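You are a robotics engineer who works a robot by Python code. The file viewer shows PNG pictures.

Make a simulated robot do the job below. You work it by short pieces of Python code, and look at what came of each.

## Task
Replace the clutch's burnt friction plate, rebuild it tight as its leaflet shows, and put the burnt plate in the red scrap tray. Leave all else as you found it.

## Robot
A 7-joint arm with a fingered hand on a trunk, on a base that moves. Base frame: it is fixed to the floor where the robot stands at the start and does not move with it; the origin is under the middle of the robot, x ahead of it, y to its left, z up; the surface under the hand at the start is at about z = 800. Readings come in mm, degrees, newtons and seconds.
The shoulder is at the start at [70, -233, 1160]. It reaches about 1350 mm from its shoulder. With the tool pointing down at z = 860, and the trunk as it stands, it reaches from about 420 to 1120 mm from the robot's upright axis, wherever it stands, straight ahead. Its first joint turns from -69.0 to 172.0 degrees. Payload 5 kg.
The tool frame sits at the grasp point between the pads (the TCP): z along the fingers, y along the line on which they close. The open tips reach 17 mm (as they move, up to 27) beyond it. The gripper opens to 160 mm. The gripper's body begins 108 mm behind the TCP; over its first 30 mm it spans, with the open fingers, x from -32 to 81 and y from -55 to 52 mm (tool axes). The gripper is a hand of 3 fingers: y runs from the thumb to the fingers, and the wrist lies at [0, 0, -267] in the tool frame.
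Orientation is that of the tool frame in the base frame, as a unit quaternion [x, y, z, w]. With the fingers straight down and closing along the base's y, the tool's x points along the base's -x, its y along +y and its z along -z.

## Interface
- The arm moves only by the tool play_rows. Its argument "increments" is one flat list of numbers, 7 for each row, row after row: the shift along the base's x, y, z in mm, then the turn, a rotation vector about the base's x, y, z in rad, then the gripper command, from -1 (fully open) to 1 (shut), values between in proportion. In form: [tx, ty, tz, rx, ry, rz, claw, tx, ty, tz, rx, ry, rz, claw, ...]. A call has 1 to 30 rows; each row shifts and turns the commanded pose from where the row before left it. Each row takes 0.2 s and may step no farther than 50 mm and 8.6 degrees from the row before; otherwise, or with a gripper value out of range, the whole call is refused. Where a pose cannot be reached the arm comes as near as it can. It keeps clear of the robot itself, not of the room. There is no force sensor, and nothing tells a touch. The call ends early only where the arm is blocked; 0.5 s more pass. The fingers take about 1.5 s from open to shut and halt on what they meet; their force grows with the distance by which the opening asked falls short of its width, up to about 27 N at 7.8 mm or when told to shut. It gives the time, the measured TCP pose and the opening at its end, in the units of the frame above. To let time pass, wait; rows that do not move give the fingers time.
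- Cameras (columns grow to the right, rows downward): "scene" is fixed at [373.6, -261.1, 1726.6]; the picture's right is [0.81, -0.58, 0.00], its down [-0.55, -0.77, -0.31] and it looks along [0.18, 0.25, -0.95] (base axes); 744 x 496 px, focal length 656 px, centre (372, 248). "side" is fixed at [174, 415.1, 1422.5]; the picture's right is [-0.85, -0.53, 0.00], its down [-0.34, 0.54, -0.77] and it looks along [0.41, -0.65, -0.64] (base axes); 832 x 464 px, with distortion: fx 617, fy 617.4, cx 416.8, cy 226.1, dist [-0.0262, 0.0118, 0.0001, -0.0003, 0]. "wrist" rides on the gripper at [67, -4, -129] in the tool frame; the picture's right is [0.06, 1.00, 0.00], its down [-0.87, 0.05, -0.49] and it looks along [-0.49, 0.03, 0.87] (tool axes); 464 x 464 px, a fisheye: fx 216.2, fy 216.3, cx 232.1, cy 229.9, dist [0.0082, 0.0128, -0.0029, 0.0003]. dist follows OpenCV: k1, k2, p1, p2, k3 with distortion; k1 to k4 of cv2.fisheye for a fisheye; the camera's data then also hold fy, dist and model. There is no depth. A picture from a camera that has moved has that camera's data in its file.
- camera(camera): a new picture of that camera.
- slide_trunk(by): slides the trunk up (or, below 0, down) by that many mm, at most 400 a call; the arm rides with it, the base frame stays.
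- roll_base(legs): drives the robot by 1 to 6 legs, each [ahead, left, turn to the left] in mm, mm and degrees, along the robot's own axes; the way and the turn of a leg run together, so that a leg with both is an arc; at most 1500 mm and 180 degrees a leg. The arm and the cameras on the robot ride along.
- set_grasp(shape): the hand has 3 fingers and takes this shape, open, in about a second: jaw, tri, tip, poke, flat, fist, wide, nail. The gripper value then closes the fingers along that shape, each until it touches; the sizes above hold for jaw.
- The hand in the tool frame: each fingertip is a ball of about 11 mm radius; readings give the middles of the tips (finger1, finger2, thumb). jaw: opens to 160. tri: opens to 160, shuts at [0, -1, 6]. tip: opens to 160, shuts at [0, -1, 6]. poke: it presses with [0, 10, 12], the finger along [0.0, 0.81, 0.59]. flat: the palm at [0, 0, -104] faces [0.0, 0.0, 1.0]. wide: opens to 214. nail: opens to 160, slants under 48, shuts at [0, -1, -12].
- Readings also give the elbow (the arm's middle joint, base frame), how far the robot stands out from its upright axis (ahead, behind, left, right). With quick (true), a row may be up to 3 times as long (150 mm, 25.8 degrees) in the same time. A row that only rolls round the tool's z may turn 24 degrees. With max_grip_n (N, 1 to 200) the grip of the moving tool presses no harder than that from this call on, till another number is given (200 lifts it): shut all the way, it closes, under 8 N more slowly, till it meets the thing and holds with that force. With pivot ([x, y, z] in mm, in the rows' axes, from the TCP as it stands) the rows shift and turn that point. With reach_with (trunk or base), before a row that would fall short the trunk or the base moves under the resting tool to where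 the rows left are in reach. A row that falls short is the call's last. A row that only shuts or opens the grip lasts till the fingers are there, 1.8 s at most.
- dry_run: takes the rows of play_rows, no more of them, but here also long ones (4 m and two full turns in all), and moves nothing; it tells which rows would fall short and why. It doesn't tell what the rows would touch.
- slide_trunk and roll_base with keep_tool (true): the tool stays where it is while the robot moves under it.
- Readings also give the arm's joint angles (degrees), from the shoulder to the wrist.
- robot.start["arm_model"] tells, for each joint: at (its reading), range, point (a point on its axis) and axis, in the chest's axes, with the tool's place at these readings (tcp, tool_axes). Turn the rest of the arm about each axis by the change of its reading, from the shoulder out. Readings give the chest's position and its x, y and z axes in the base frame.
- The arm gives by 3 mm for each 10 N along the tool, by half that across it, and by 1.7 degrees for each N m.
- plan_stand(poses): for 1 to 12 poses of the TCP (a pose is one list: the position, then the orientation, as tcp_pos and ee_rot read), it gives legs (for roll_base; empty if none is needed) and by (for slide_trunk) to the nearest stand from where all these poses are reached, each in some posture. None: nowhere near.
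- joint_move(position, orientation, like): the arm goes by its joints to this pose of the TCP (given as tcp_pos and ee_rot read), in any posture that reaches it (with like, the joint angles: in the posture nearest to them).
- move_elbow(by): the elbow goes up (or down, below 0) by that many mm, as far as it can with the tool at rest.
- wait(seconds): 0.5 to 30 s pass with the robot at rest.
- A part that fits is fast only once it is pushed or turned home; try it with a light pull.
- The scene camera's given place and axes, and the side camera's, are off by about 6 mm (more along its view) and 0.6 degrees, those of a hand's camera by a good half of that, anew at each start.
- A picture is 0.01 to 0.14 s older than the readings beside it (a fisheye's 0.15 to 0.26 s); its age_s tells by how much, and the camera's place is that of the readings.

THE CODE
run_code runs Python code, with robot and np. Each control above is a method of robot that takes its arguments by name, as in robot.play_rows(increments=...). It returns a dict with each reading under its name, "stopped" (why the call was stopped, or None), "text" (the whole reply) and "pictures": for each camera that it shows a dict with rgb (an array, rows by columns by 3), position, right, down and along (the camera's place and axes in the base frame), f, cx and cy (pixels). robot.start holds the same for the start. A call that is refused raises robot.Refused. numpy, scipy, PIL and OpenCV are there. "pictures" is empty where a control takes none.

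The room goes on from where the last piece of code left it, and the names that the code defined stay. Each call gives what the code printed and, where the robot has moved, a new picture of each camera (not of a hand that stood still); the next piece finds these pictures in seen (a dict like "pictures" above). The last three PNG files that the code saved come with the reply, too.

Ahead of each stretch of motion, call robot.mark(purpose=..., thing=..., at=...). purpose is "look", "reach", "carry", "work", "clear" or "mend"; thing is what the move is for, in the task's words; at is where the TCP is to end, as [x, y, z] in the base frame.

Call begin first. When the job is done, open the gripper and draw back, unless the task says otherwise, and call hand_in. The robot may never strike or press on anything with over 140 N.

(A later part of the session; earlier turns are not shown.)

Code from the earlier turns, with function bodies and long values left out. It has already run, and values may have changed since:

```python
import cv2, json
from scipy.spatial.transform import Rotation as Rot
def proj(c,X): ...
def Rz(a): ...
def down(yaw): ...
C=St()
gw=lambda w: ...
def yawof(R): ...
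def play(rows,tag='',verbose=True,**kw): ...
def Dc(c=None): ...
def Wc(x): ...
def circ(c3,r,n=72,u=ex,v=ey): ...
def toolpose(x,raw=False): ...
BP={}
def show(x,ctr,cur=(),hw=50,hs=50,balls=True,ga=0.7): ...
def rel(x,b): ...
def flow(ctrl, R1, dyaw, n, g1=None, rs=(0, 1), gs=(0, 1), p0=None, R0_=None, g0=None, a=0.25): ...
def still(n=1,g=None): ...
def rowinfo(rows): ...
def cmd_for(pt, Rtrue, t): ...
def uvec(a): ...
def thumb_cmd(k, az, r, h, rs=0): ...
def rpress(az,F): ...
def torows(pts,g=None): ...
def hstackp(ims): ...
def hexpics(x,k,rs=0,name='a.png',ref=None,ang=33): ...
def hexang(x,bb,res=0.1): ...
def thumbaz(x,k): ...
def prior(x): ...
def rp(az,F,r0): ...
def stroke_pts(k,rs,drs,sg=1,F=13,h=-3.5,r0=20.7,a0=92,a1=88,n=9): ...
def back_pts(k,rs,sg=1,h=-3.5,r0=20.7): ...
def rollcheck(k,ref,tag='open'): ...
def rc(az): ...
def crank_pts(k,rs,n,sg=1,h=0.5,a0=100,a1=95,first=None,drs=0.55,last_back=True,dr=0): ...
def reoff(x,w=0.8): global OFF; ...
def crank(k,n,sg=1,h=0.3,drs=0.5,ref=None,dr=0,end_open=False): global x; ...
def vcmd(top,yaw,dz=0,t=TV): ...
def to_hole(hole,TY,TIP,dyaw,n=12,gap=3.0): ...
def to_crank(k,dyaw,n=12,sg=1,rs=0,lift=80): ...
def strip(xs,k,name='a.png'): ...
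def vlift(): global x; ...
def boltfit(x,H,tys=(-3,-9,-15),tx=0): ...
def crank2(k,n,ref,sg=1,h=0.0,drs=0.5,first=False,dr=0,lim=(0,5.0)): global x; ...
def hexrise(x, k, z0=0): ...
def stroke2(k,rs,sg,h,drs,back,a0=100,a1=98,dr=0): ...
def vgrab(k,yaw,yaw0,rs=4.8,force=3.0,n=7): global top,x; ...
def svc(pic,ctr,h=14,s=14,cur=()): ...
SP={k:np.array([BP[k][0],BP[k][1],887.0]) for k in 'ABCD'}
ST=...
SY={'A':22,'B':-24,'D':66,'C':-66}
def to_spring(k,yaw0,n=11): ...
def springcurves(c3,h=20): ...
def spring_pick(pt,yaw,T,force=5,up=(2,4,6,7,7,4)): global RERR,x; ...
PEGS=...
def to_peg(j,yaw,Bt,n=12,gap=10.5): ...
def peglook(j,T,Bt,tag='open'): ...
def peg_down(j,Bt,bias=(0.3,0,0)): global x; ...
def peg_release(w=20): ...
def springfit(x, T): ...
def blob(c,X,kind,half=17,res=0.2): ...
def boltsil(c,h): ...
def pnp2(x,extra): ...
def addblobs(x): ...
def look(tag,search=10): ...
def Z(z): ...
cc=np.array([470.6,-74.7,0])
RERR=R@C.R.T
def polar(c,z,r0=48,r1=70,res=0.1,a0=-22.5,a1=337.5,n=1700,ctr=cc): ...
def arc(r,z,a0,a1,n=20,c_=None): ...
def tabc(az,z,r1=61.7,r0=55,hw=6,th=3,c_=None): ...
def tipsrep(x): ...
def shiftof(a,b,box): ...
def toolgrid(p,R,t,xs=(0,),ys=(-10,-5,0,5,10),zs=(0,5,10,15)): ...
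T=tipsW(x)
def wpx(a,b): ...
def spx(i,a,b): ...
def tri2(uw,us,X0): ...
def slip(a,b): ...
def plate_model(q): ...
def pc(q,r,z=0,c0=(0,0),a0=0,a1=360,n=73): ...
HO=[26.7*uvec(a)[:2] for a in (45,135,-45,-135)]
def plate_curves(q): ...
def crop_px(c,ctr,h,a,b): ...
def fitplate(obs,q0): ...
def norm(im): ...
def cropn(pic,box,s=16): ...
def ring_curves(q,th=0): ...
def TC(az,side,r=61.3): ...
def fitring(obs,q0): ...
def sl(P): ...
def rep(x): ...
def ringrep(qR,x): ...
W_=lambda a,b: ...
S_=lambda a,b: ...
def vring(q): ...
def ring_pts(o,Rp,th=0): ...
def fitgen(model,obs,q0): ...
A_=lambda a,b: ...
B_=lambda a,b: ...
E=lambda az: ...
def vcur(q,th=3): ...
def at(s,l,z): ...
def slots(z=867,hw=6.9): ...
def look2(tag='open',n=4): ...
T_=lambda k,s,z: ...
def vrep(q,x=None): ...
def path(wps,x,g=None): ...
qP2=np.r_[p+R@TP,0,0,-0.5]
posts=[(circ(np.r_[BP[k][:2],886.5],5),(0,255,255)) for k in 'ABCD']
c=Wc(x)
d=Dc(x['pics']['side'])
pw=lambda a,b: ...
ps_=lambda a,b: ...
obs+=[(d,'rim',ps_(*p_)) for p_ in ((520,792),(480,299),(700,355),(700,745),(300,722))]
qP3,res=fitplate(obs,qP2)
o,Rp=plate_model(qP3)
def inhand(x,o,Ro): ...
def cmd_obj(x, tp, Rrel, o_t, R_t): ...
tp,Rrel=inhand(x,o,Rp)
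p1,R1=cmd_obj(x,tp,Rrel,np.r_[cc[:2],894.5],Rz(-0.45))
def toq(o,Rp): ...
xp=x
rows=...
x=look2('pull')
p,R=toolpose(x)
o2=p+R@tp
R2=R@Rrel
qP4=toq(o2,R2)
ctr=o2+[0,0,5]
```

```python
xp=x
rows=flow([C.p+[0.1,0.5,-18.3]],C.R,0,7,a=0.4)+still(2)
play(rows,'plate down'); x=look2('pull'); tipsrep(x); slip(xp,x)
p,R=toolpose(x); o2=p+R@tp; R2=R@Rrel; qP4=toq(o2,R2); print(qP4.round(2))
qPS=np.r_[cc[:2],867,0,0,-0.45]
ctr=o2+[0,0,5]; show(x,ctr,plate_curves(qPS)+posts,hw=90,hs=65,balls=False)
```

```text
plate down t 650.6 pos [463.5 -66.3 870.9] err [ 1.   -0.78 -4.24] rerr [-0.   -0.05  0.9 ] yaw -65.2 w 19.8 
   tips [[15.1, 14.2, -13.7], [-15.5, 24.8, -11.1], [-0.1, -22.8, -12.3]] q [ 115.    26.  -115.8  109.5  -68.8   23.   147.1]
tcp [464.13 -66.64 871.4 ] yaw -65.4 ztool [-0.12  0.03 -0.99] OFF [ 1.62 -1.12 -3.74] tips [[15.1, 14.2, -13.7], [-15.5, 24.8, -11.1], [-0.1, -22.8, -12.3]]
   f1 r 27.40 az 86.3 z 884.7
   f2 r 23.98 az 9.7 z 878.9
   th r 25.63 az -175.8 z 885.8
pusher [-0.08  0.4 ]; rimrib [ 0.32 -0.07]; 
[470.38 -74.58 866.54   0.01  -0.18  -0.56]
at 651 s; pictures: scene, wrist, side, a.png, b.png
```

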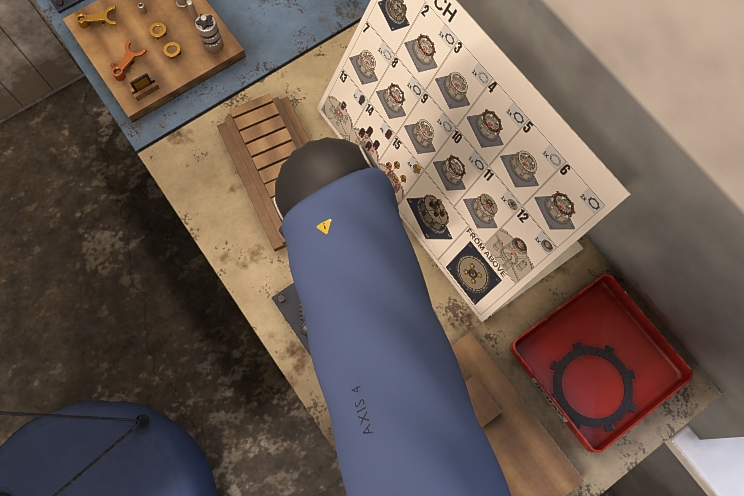

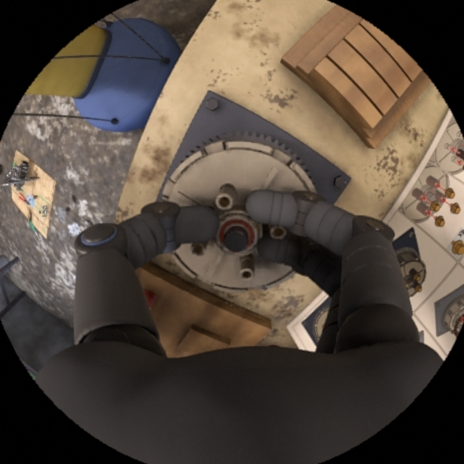

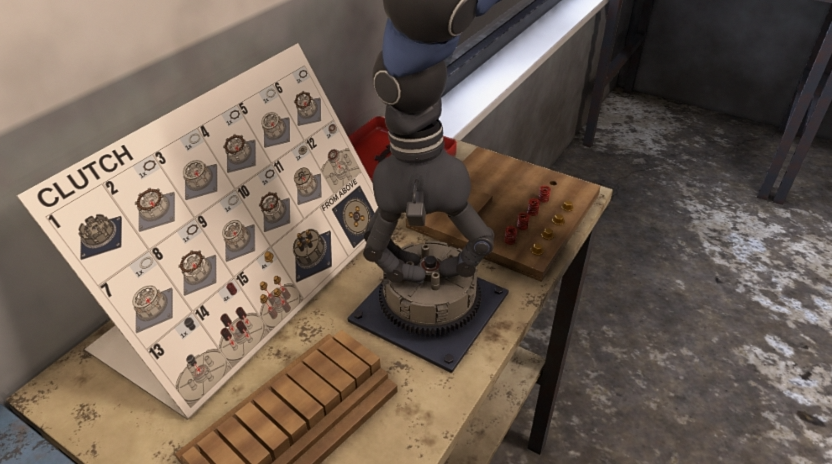

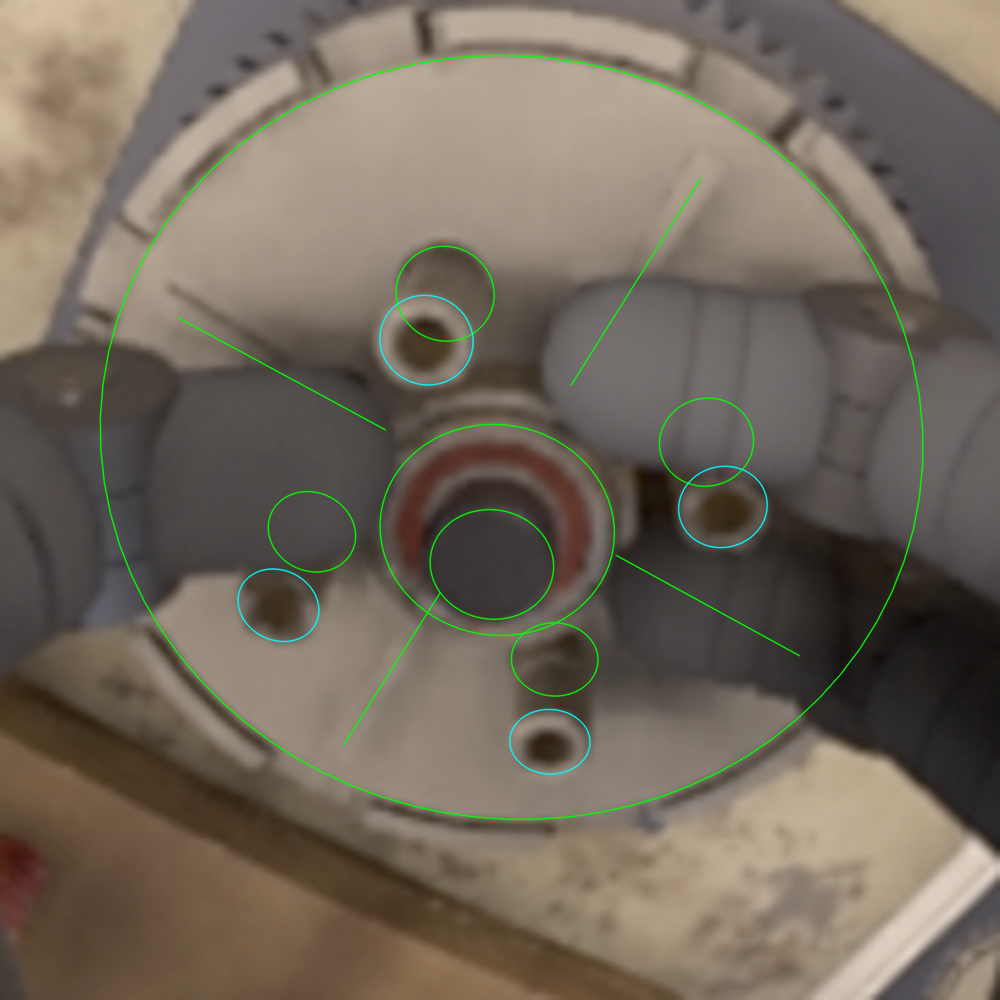

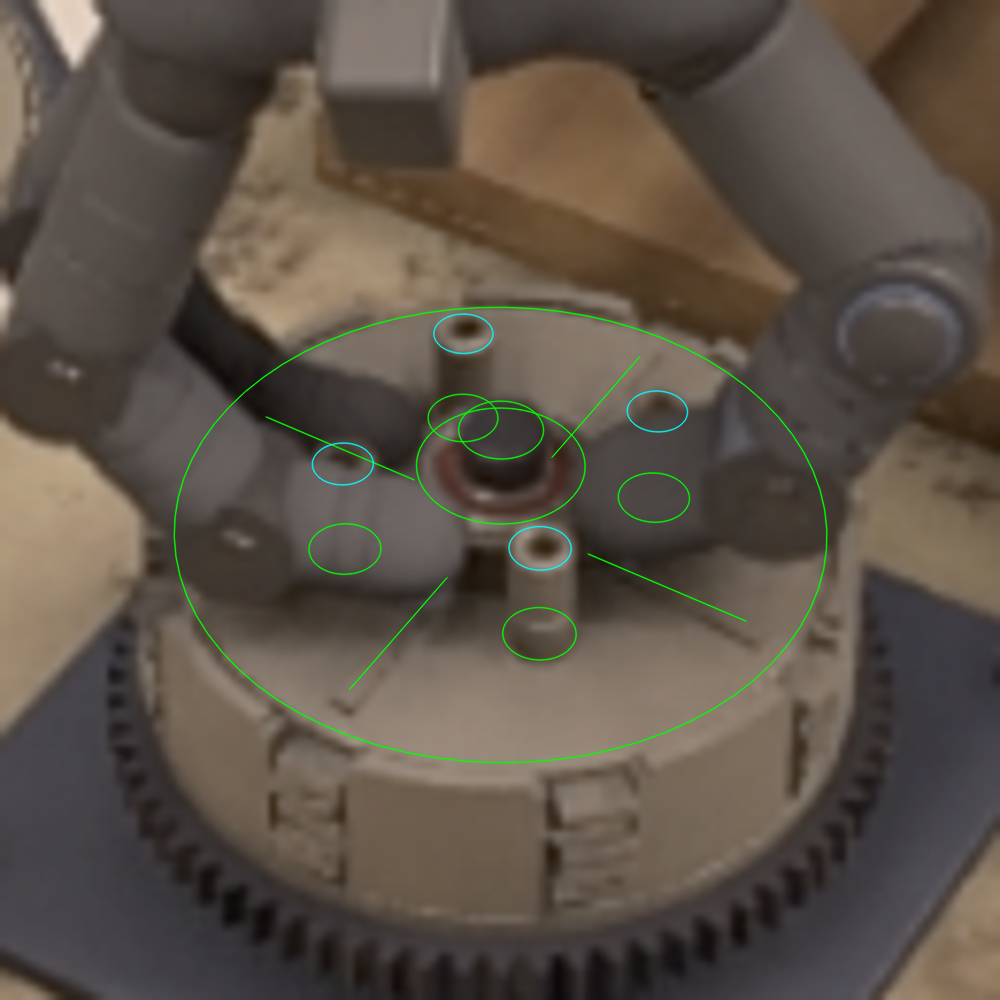

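```python
xp=x
robot.mark(purpose='work',thing='pressure plate',at=[464.1,-66.6,870.5])
play(torows([C.p+[0,0,-1.2],C.p+[0,0,-2.4]])+still(2),'press plate'); x=look2('pull'); tipsrep(x); slip(xp,x)
print('side shift',shiftof(xp['pics']['side']['rgb'],x['pics']['side']['rgb'],(405,280,455,292))[0].round(2))
print(ST,SY,SP,PEGS)
```

```text
press plate t 651.5 pos [463.  -68.1 870.8] err [ 0.5  -2.58 -1.94] rerr [0.05 0.05 0.74] yaw -65.4 w 20.4 
   tips [[15.1, 14.2, -13.7], [-15.5, 24.8, -11.1], [-0.3, -23.1, -12.6]] q [ 114.9   25.9 -115.9  109.4  -68.8   23.   147. ]
tcp [464.12 -66.82 870.44] yaw -65.4 ztool [-0.12  0.03 -0.99] OFF [ 1.62 -1.31 -2.3 ] tips [[15.1, 14.2, -13.7], [-15.5, 24.8, -11.1], [-0.3, -23.1, -12.6]]
   f1 r 27.23 az 86.3 z 883.8
   f2 r 23.96 az 9.3 z 877.9
   th r 25.81 az -174.7 z 885.2
pusher [0.22 0.33]; rimrib [0.4 0.1]; 
side shift [-0.06  0.24]
{'A': array([ 7.8, -0.2,  3. ]), 'B': array([-7.8, -0.2,  3. ]), 'C': array([ 7.8, -0.2,  3. ]), 'D': array([-7.8, -0.2,  3. ])} {'A': 22, 'B': -24, 'D': 66, 'C': -66} {'A': array([489.65, -55.89, 887.  ]), 'B': array([451.95, -55.57, 887.  ]), 'C': array([489.23, -93.64, 887.  ]), 'D': array([451.64, -93.68, 887.  ])} [array([ 425.95, -235.4 ,  819.5 ]), array([ 425.6, -275.3,  819.5]), array([ 425.35, -315.2 ,  819.5 ]), array([ 425.1, -355.1,  819.5])]
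at 652 s; pictures: scene, wrist, side
```

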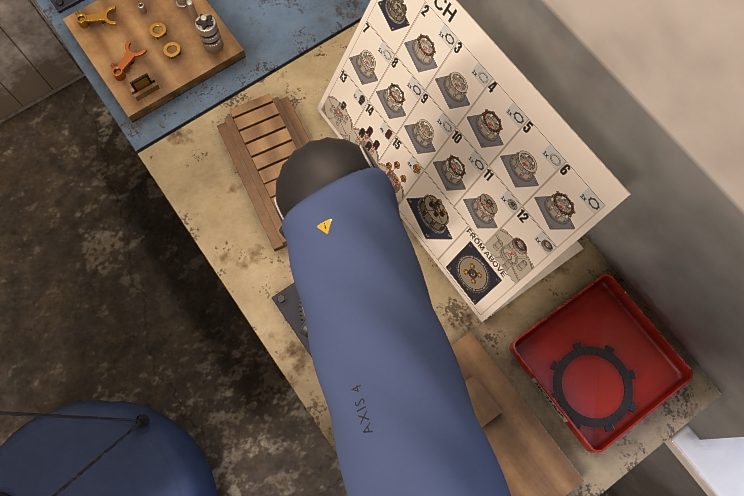

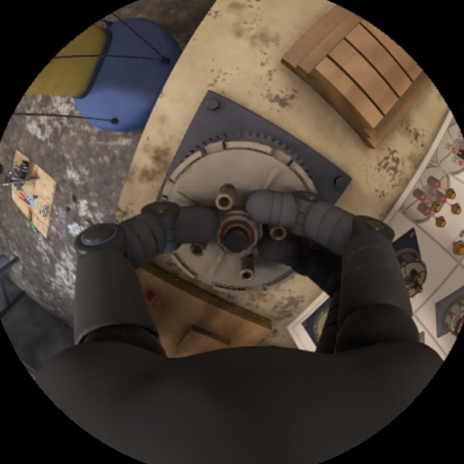

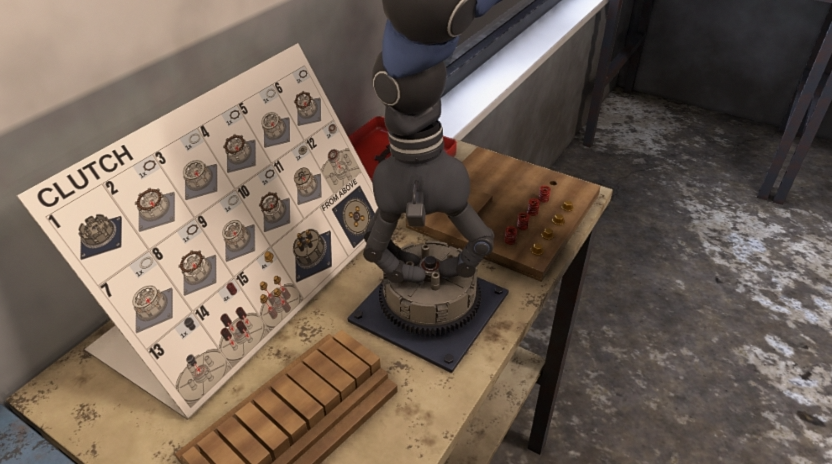

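```python
robot.mark(purpose='clear',thing='pressure plate',at=[460.,-85.,925.])
OFF=np.array([1.7,-1.1,-4.0])
rows=[[0,0,1.5,0,0,0,gw(27)],[0,0,1.0,0,0,0,gw(36)]]
p0=C.p+[0,0,2.5]
p1,R1=cmd_for((458,-88,928),down(-66),(0,0,0))
rows+=flow([p0+[0,0,45],p1],R1,0,6,gw(38),rs=(0.45,1),p0=p0,g0=gw(36),a=0.3)
rowinfo(rows); print((C.p+OFF+np.cumsum(np.array(rows)[:,:3],0)).round(0).tolist())
play(rows,'leave plate',max_grip_n=200)
r=robot.set_grasp(shape='jaw'); C.r=r; C.g=-1; print(r['text'][:300])
x=look2('open'); tipsrep(x)
show(x,qPS[:3]+[0,0,5],plate_curves(qPS)+posts,hw=70,hs=65,balls=False)
```

```text
8 rows, max step 15.2 mm, 2.5 deg
[[464.0, -67.0, 870.0], [464.0, -67.0, 871.0], [464.0, -67.0, 875.0], [464.0, -67.0, 888.0], [463.0, -70.0, 903.0], [461.0, -76.0, 917.0], [459.0, -85.0, 926.0], [458.0, -88.0, 928.0]]
leave plate t 653.4 pos [457.5 -87.8 929.1] err [ 1.2 -0.9 -2.9] rerr [0.19 0.27 0.77] yaw -65.9 w 37.3 
   tips [[15.5, 28.6, -11.4], [-15.1, 29.4, -11.6], [0.1, -31.6, -12.9]] q [ 120.3   28.9 -114.2  115.   -70.7   20.1  150. ]
time_s: 654.3
tcp_pos: [457.6, -87.7, 928.6]
ee_rot: [0.544, 0.839, 0.001, -0.003]
width: 152.4
shape: jaw
fingertips: [[15.3, 86.3, 7.0], [-15.6, 85.9, 7.1], [-0.6, -88.5, 6.0]]
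joint angles: [120.3, 28.9, -114.3, 115.0, -70.8, 20.2, 150.0]
elbow: [296.3, -476.4, 1405.5]
trunk travel left (down, up
tcp [458.14 -88.05 928.28] yaw -65.9 ztool [-0.01  0.01 -1.  ] OFF [ 1.84 -1.15 -3.72] tips [[15.3, 86.3, 7.0], [-15.6, 85.9, 7.1], [-0.6, -88.5, 6.0]]
   f1 r 69.96 az 30.8 z 921.2
   f2 r 72.69 az 5.9 z 920.9
   th r 105.61 az -151.8 z 922.5
at 654 s; pictures: scene, wrist, side, a.png, b.png
```

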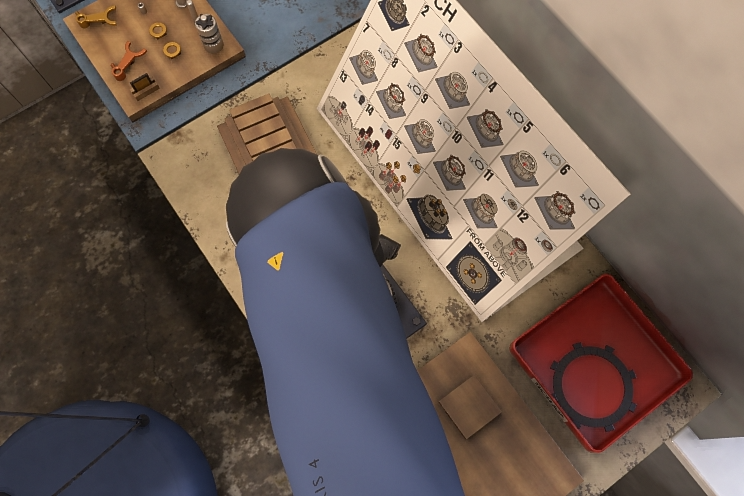

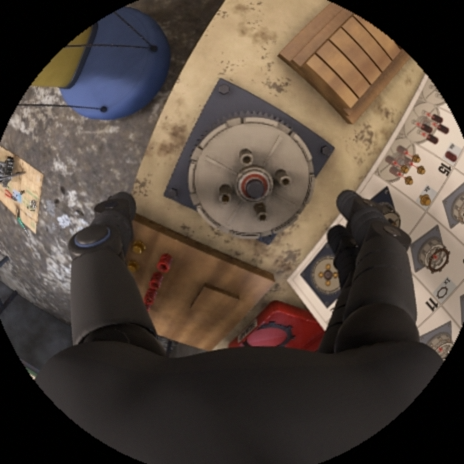

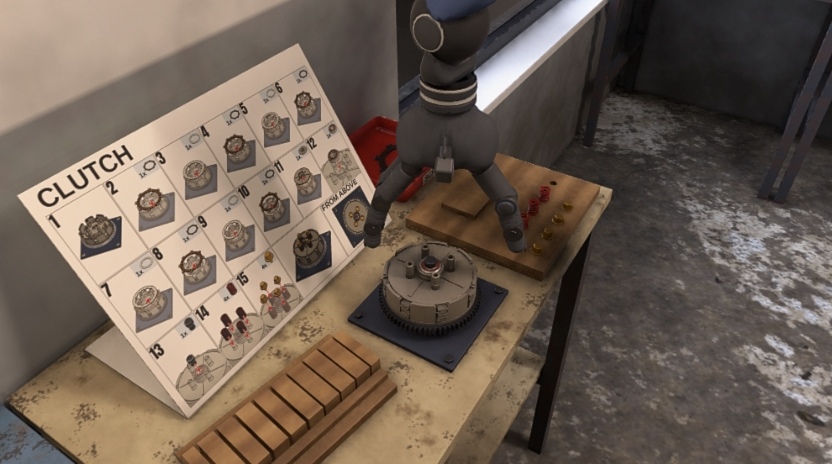

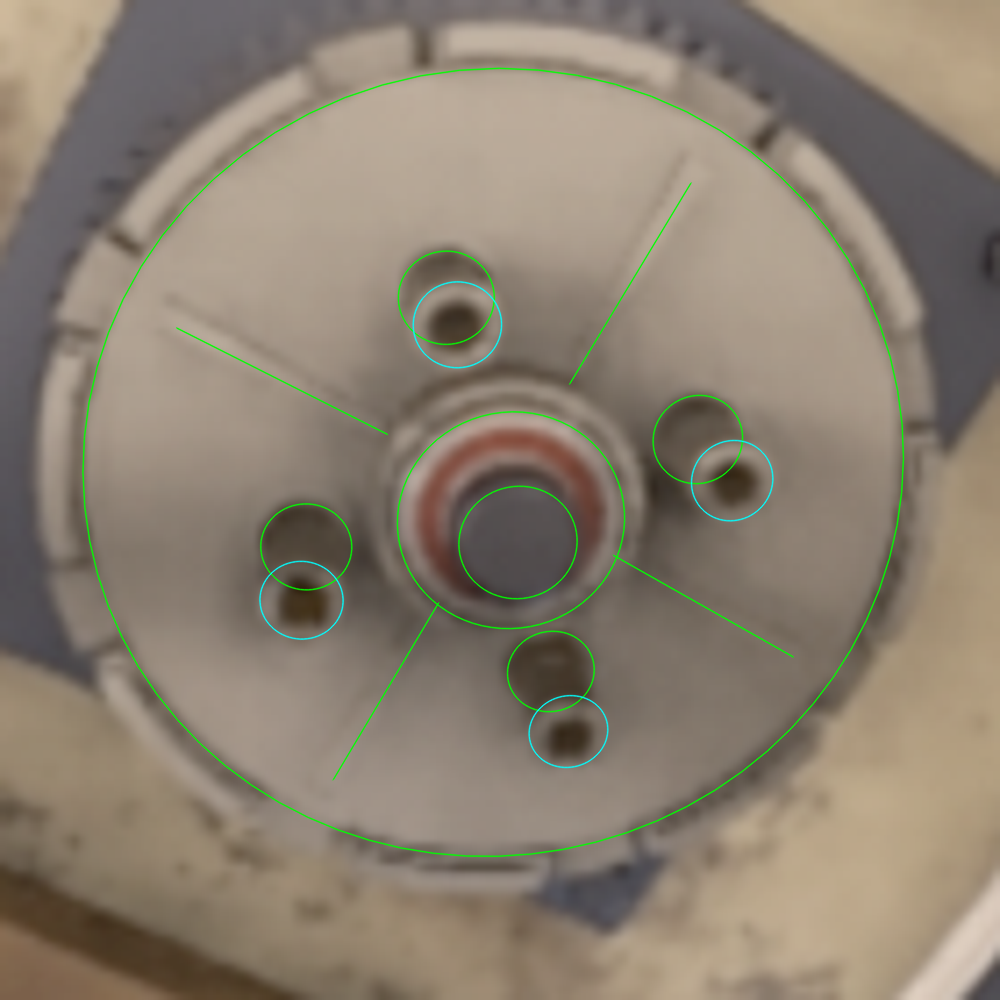

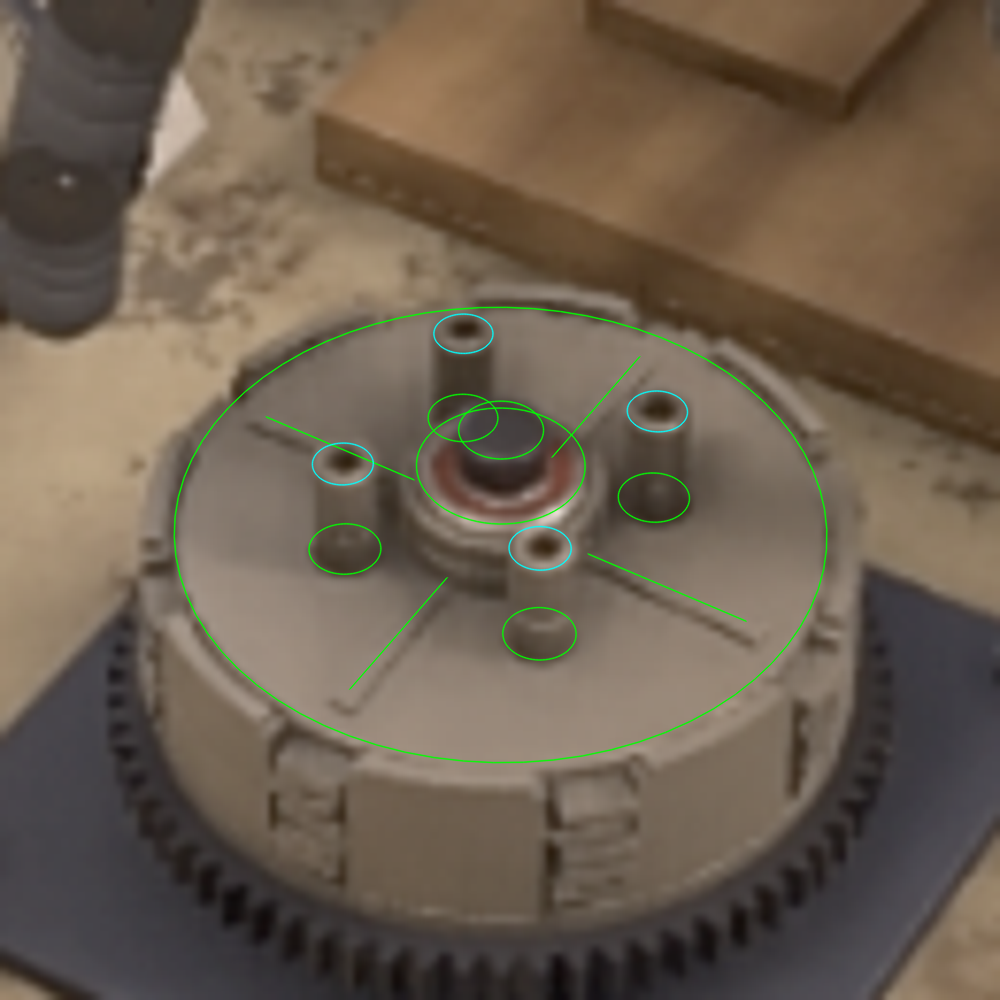

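```python
OFFC=np.array([1.8,-1.0,-3.9]); OFFB=np.array([0.6,-1.2,-3.6])
def go_peg(j,k,n=12):
    global OFF
    OFF=OFFB.copy(); p1,R1=cmd_for(PEGS[j]+[0,0,20+18],down(SY[k]),ST[k])
    zt=max(C.p[2]+5,935)
    rows=flow([C.p*[1,1,0]+[0,0,zt]+(p1-C.p)*[0.05,0.05,0],(p1*0.85+C.p*0.15)*[1,1,0]+[0,0,zt],p1+[0,0,25],p1],R1,SY[k]-yawof(RERR@C.R),n,g1=gw(24),gs=(0.0,0.7),rs=(0.15,0.95))+still(2,gw(24))
    robot.mark(purpose='reach',thing='clutch spring',at=list(map(float,p1+OFF-[0,0,18])))
    rowinfo(rows); print((C.p+OFF+np.cumsum(np.array(rows)[:,:3],0)).round(0).tolist()); return rows
def pegshow(j,k):
    global x
    x=look2('mov'); p,R=toolpose(x); print('tcp',p.round(1),'OFF',(p-C.p).round(1),'spring in tool',rel(x,PEGS[j]+[0,0,20]).round(1),len(x['obs']))
    show(x,PEGS[j]+[0,0,20],springcurves(PEGS[j]+[0,0,20]),hw=45,hs=25,balls=False)
rows=go_peg(0,'C'); play(rows,'to peg0'); pegshow(0,'C')
```

```text
14 rows, max step 20.7 mm, 0.0 deg
[[456.0, -91.0, 929.0], [454.0, -102.0, 930.0], [451.0, -119.0, 930.0], [448.0, -139.0, 928.0], [444.0, -159.0, 925.0], [441.0, -179.0, 919.0], [437.0, -198.0, 912.0], [434.0, -216.0, 902.0], [431.0, -231.0, 889.0], [430.0, -240.0, 874.0], [429.0, -242.0, 864.0], [429.0, -242.0, 860.0], [429.0, -242.0, 860.0], [429.0, -242.0, 860.0]]
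to peg0 t 657.4 pos [ 429.4 -241.7  861. ] err [ 0.69 -0.46 -3.1 ] rerr [0.03 0.24 0.77] yaw -65.9 w 23.0 
   tips [[15.3, 21.9, 7.0], [-15.4, 22.2, 7.2], [-0.2, -23.7, 5.4]] q [ 119.7   43.9 -121.8  121.4  -70.3   12.6  139.8]
tcp [ 429.5 -241.5  859.6] OFF [ 0.8 -0.3 -4.5] spring in tool [ 7.  -0.7 20.2] 8
at 657 s; pictures: scene, wrist, side, a.png, b.png
```

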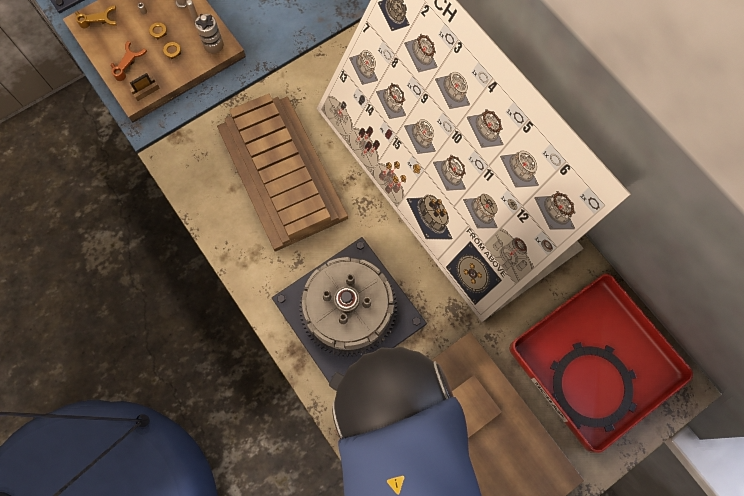

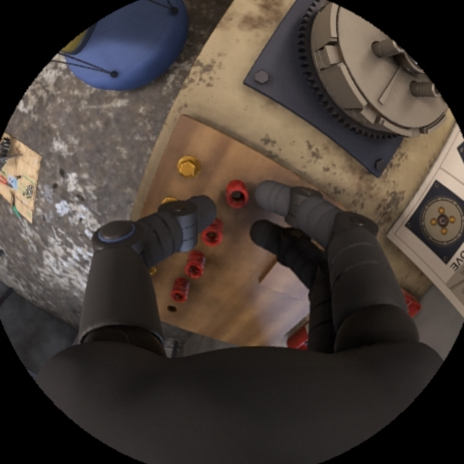

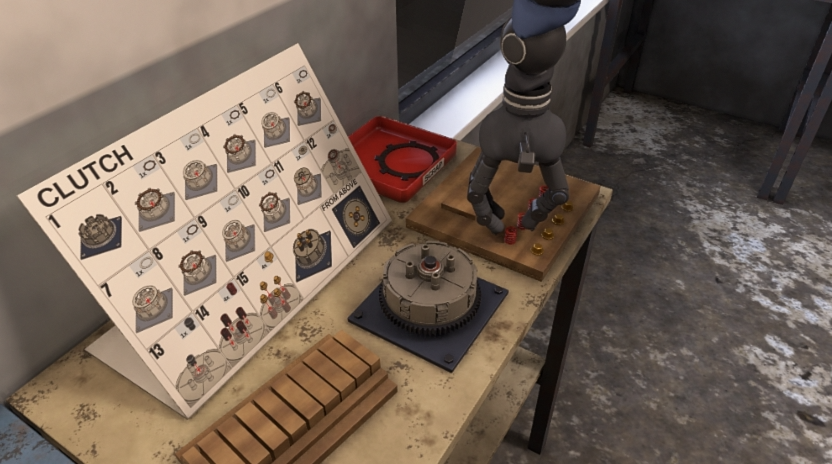

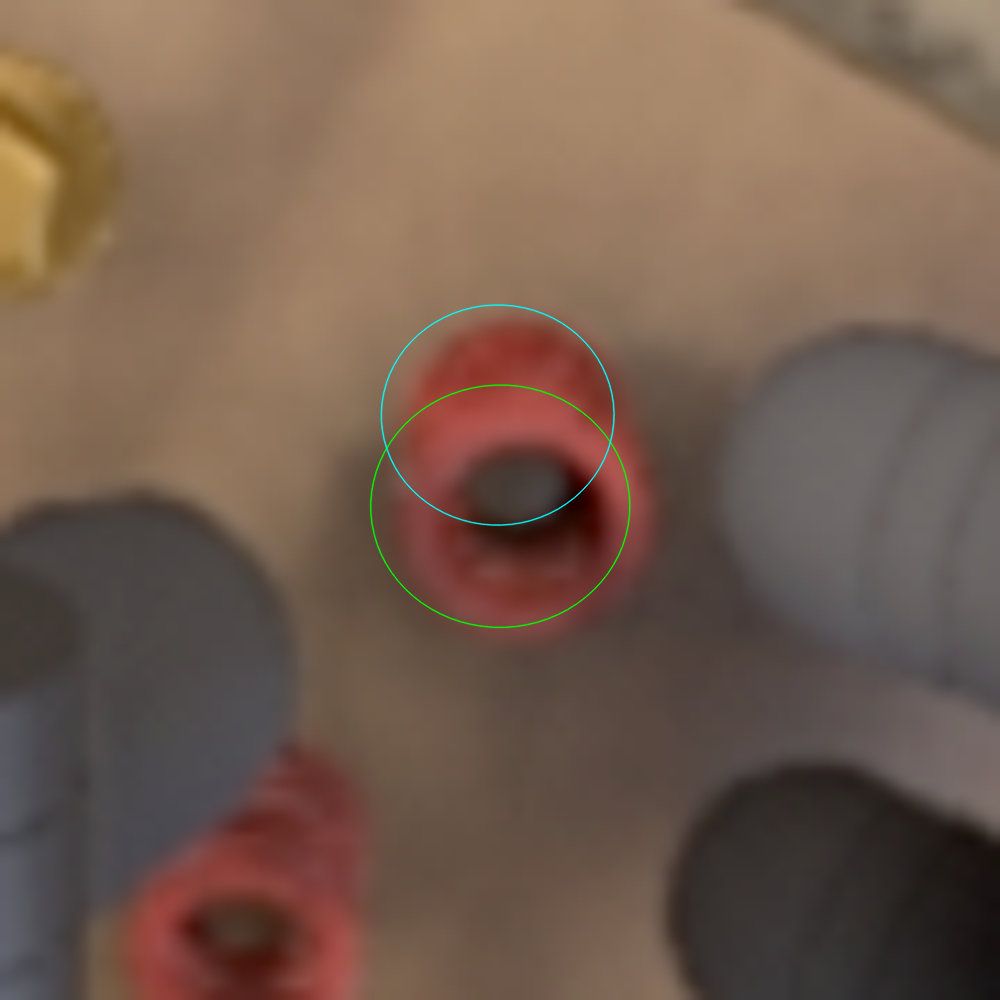

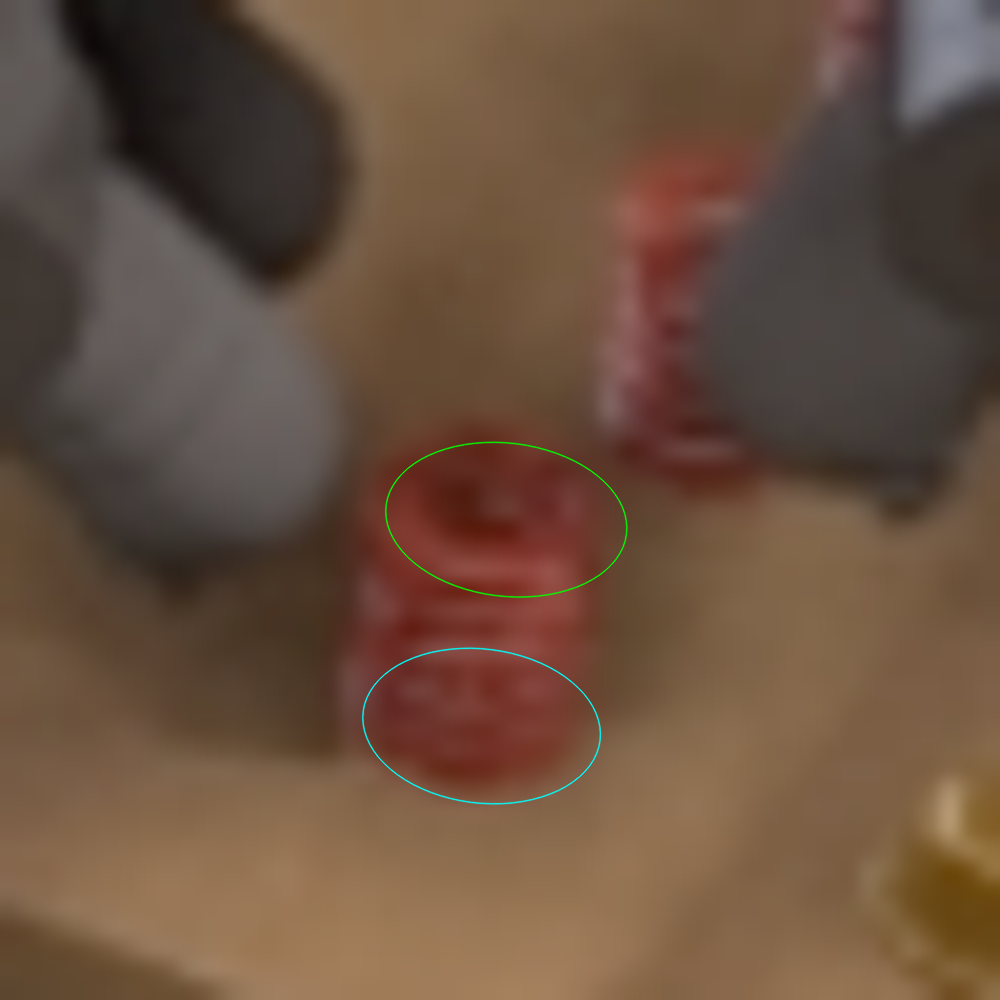

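```python
def springxy(c,top,h=20,r=8.6):
    top=np.array(top,float)
    for it in range(3):
        P=np.r_[circ(top,r),circ(top-[0,0,h],r)]; uv=proj(c,P); hull=cv2.convexHull(uv.astype(np.float32))
        M=cv2.moments(hull); m0=np.array([M['m10'],M['m01']])/M['m00']
        b0=np.floor(uv.min(0)-6).astype(int); b1=np.ceil(uv.max(0)+6).astype(int); s=6
        im=cv2.resize(c['rgb'][b0[1]:b1[1],b0[0]:b1[0]].astype(np.float32),None,fx=s,fy=s,interpolation=cv2.INTER_CUBIC)
        m=((im[...,0]-im[...,1])/(im[...,0]+5)>0.36)&(im[...,1]-im[...,2]<0.3*im[...,0])
        nl,lab,st,ce=cv2.connectedComponentsWithStats(m.astype(np.uint8)); j=1+np.argmax(st[1:,4]); v,u=np.nonzero(lab==j)
        hl=cv2.convexHull(np.c_[u,v].astype(np.float32)); M2=cv2.moments(hl); m1=(np.array([M2['m10'],M2['m01']])/M2['m00']+.5)/s-.5+b0
        J=np.c_[proj(c,top+[1,0,-h/2])[0]-proj(c,top+[0,0,-h/2])[0],proj(c,top+[0,1,-h/2])[0]-proj(c,top+[0,0,-h/2])[0]]
        top[:2]+=np.linalg.solve(J,m1-m0)
    return top,M2['m00']/s/s/M['m00']
st_w=springxy(Wc(x),PEGS[0]+[0,0,20]); st_s=springxy(Dc(x['pics']['side']),PEGS[0]+[0,0,20]); print(st_w,st_s)
```

```text
(array([ 427.83, -235.61,  839.5 ]), 1.1290562388378693) (array([ 427.75, -247.84,  839.5 ]), 2.3845349116509937)
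at 657 s; pictures: none, as the robot has not moved
```

```python
def spick(pt,k):
    global x,RERR,T
    T=ST[k]; reoff(x,1.0); RERR=toolpose(x)[1]@C.R.T
    p1,R1=cmd_for(pt,down(SY[k]),T)
    play(flow([p1*[1,1,0]+[0,0,C.p[2]-6],p1],R1,0,4,g1=gw(21),a=0.3)+still(4,1),'shut',max_grip_n=5)
    xg=look('pull'); print('off',(toolpose(xg)[0]-C.p-OFF).round(1),'rel',rel(xg,pt).round(1))
    robot.mark(purpose='carry',thing='clutch spring',at=list(map(float,SP[k]-down(SY[k])@T)))
    play([[0,0,dz,0,0,0,1] for dz in (2,4,6,6)]+still(2),'up')
    x=look2('mov'); p,R=toolpose(x)
    tp_,bt_=springfit(x,T); print('in hand',tp_,bt_)
    show(x,p+R@(T+[0,0,10]),[circ(p+R@tp_,8.75),(circ(p+R@bt_,8.75),(0,255,255))],hw=45,hs=25,balls=False)
    return tp_,bt_
tp_,bt_=spick(st_w[0],'C')
```

```text
shut t 660.2 pos [ 432.2 -242.6  843.2] err [ 1.83 -0.25 -3.78] rerr [-0.11  0.42  1.1 ] yaw -65.8 w 7.6 
   tips [[14.7, 14.7, 7.1], [-14.7, 8.0, 5.0], [-0.4, -17.5, 5.3]] q [ 118.1   43.7 -122.1  121.2  -69.7   10.7  139.8]
off [-0.3  0.7 -0.1] rel [ 7.1 -0.2  2.9]
up t 661.5 pos [ 432.  -241.7  859.8] err [ 1.63  0.65 -5.18] rerr [-0.02  0.36  1.1 ] yaw -65.8 w 7.0 
   tips [[14.7, 14.7, 7.1], [-14.7, 8.0, 5.0], [-0.4, -17.5, 5.3]] q [ 119.7   43.8 -122.1  121.5  -70.2   12.1  139.9]
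in hand [7.1 0.7 3. ] [ 9.5 -0.9 23. ]
at 662 s; pictures: scene, wrist, side, a.png, b.png
```

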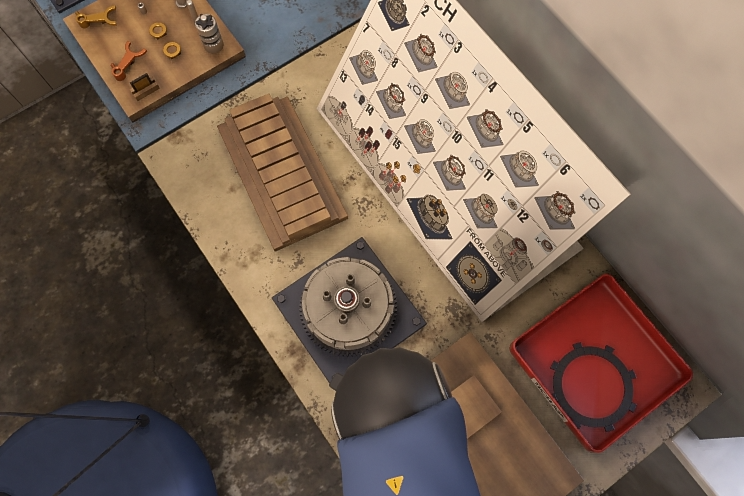

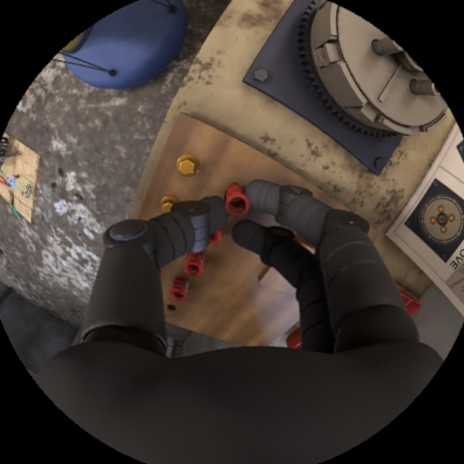

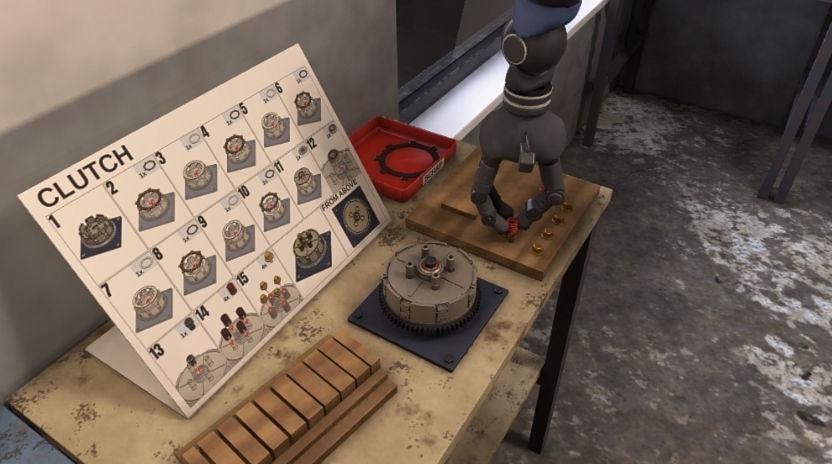

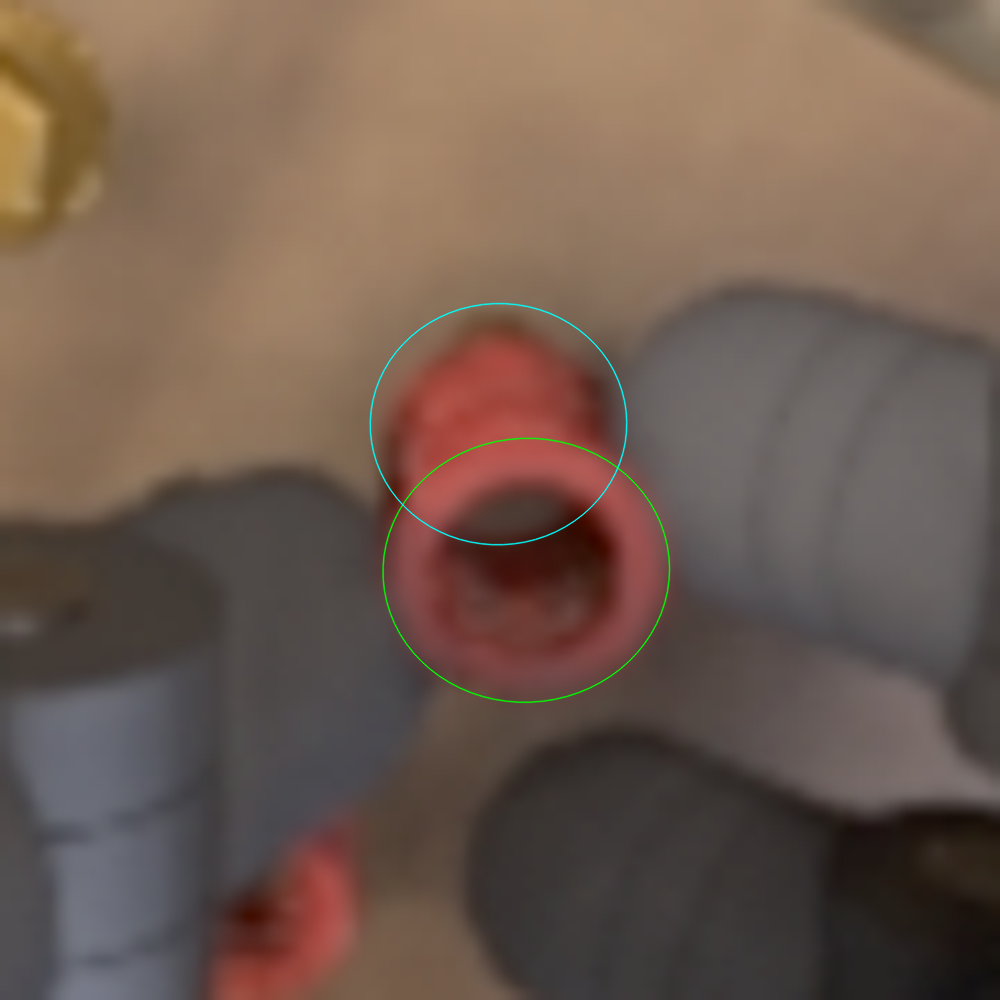

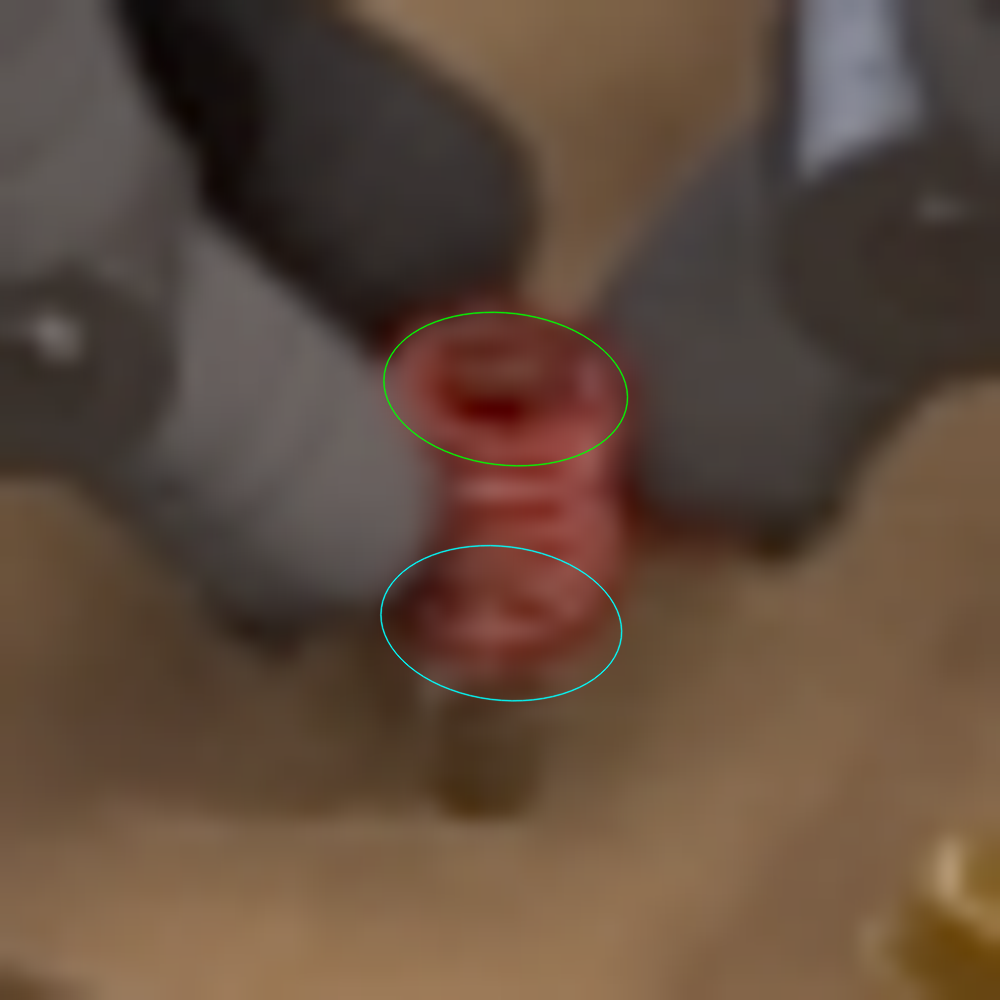

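```python
def go_post(k,bt,n=12,gap=4):
    global OFF
    OFF=OFFC.copy(); p1,R1=cmd_for(np.r_[BP[k][:2],886.5+gap],down(SY[k]),bt)
    rows=flow([C.p+[0,5,70],(p1*0.8+C.p*0.2)*[1,1,0]+[0,0,p1[2]+28],p1+[0,0,20],p1],R1,0,n,a=0.3)+still(2)
    rowinfo(rows); P=C.p+OFF+np.cumsum(np.array(rows)[:,:3],0)+down(SY[k])@bt; print(np.c_[np.linalg.norm(P[:,:2]-cc[:2],axis=1),P[:,2]].round(0).tolist()); return rows
def postshow(k,tp_,bt_,tag='open'):
    global x
    x=look2(tag); p,R=toolpose(x); print('tcp',p.round(1),'OFF',(p-C.p).round(1),'bottom-post',(p+R@bt_-np.r_[BP[k][:2],886.5]).round(1),'top-post',(p+R@tp_-np.r_[BP[k][:2],886.5]).round(1),len(x['obs']),'fit',springfit(x,T))
    show(x,p+R@bt_,[circ(p+R@tp_,8.75),(circ(p+R@bt_,8.75),(0,255,255)),(circ(np.r_[BP[k][:2],886.5],5),(255,255,0)),(circ(np.r_[BP[k][:2],867],5),(255,255,0))],hw=45,hs=25,balls=False)
tp_=np.array([7.1,0.7,2.5]); bt_=np.array([8.4,-0.8,22.5])
rows=go_post('C',bt_); play(rows,'spring over C'); postshow('C',tp_,bt_)
```

```text
14 rows, max step 23.2 mm, 0.0 deg
[[167.0, 842.0], [164.0, 851.0], [157.0, 866.0], [142.0, 881.0], [122.0, 893.0], [101.0, 901.0], [80.0, 906.0], [58.0, 908.0], [39.0, 907.0], [29.0, 901.0], [27.0, 894.0], [27.0, 890.0], [27.0, 890.0], [27.0, 890.0]]
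spring over C t 664.4 pos [ 493. -100.  912.] err [ 1.42 -0.01 -4.9 ] rerr [-0.11  0.42  1.1 ] yaw -65.8 w 7.0 
   tips [[14.7, 14.7, 7.1], [-14.7, 8.0, 5.0], [-0.4, -17.5, 5.3]] q [ 119.1   28.5 -116.2  110.7  -70.4   19.3  145.8]
tcp [ 492.9 -100.8  912.7] OFF [ 1.3 -0.8 -4.2] bottom-post [-0.5  0.2  3.7] top-post [ 1.4 -0.4 23.7] 33 fit (array([ 7.3, -0.2,  3. ]), array([ 9.1, -0.7, 23. ]))
at 664 s; pictures: scene, wrist, side, a.png, b.png
```

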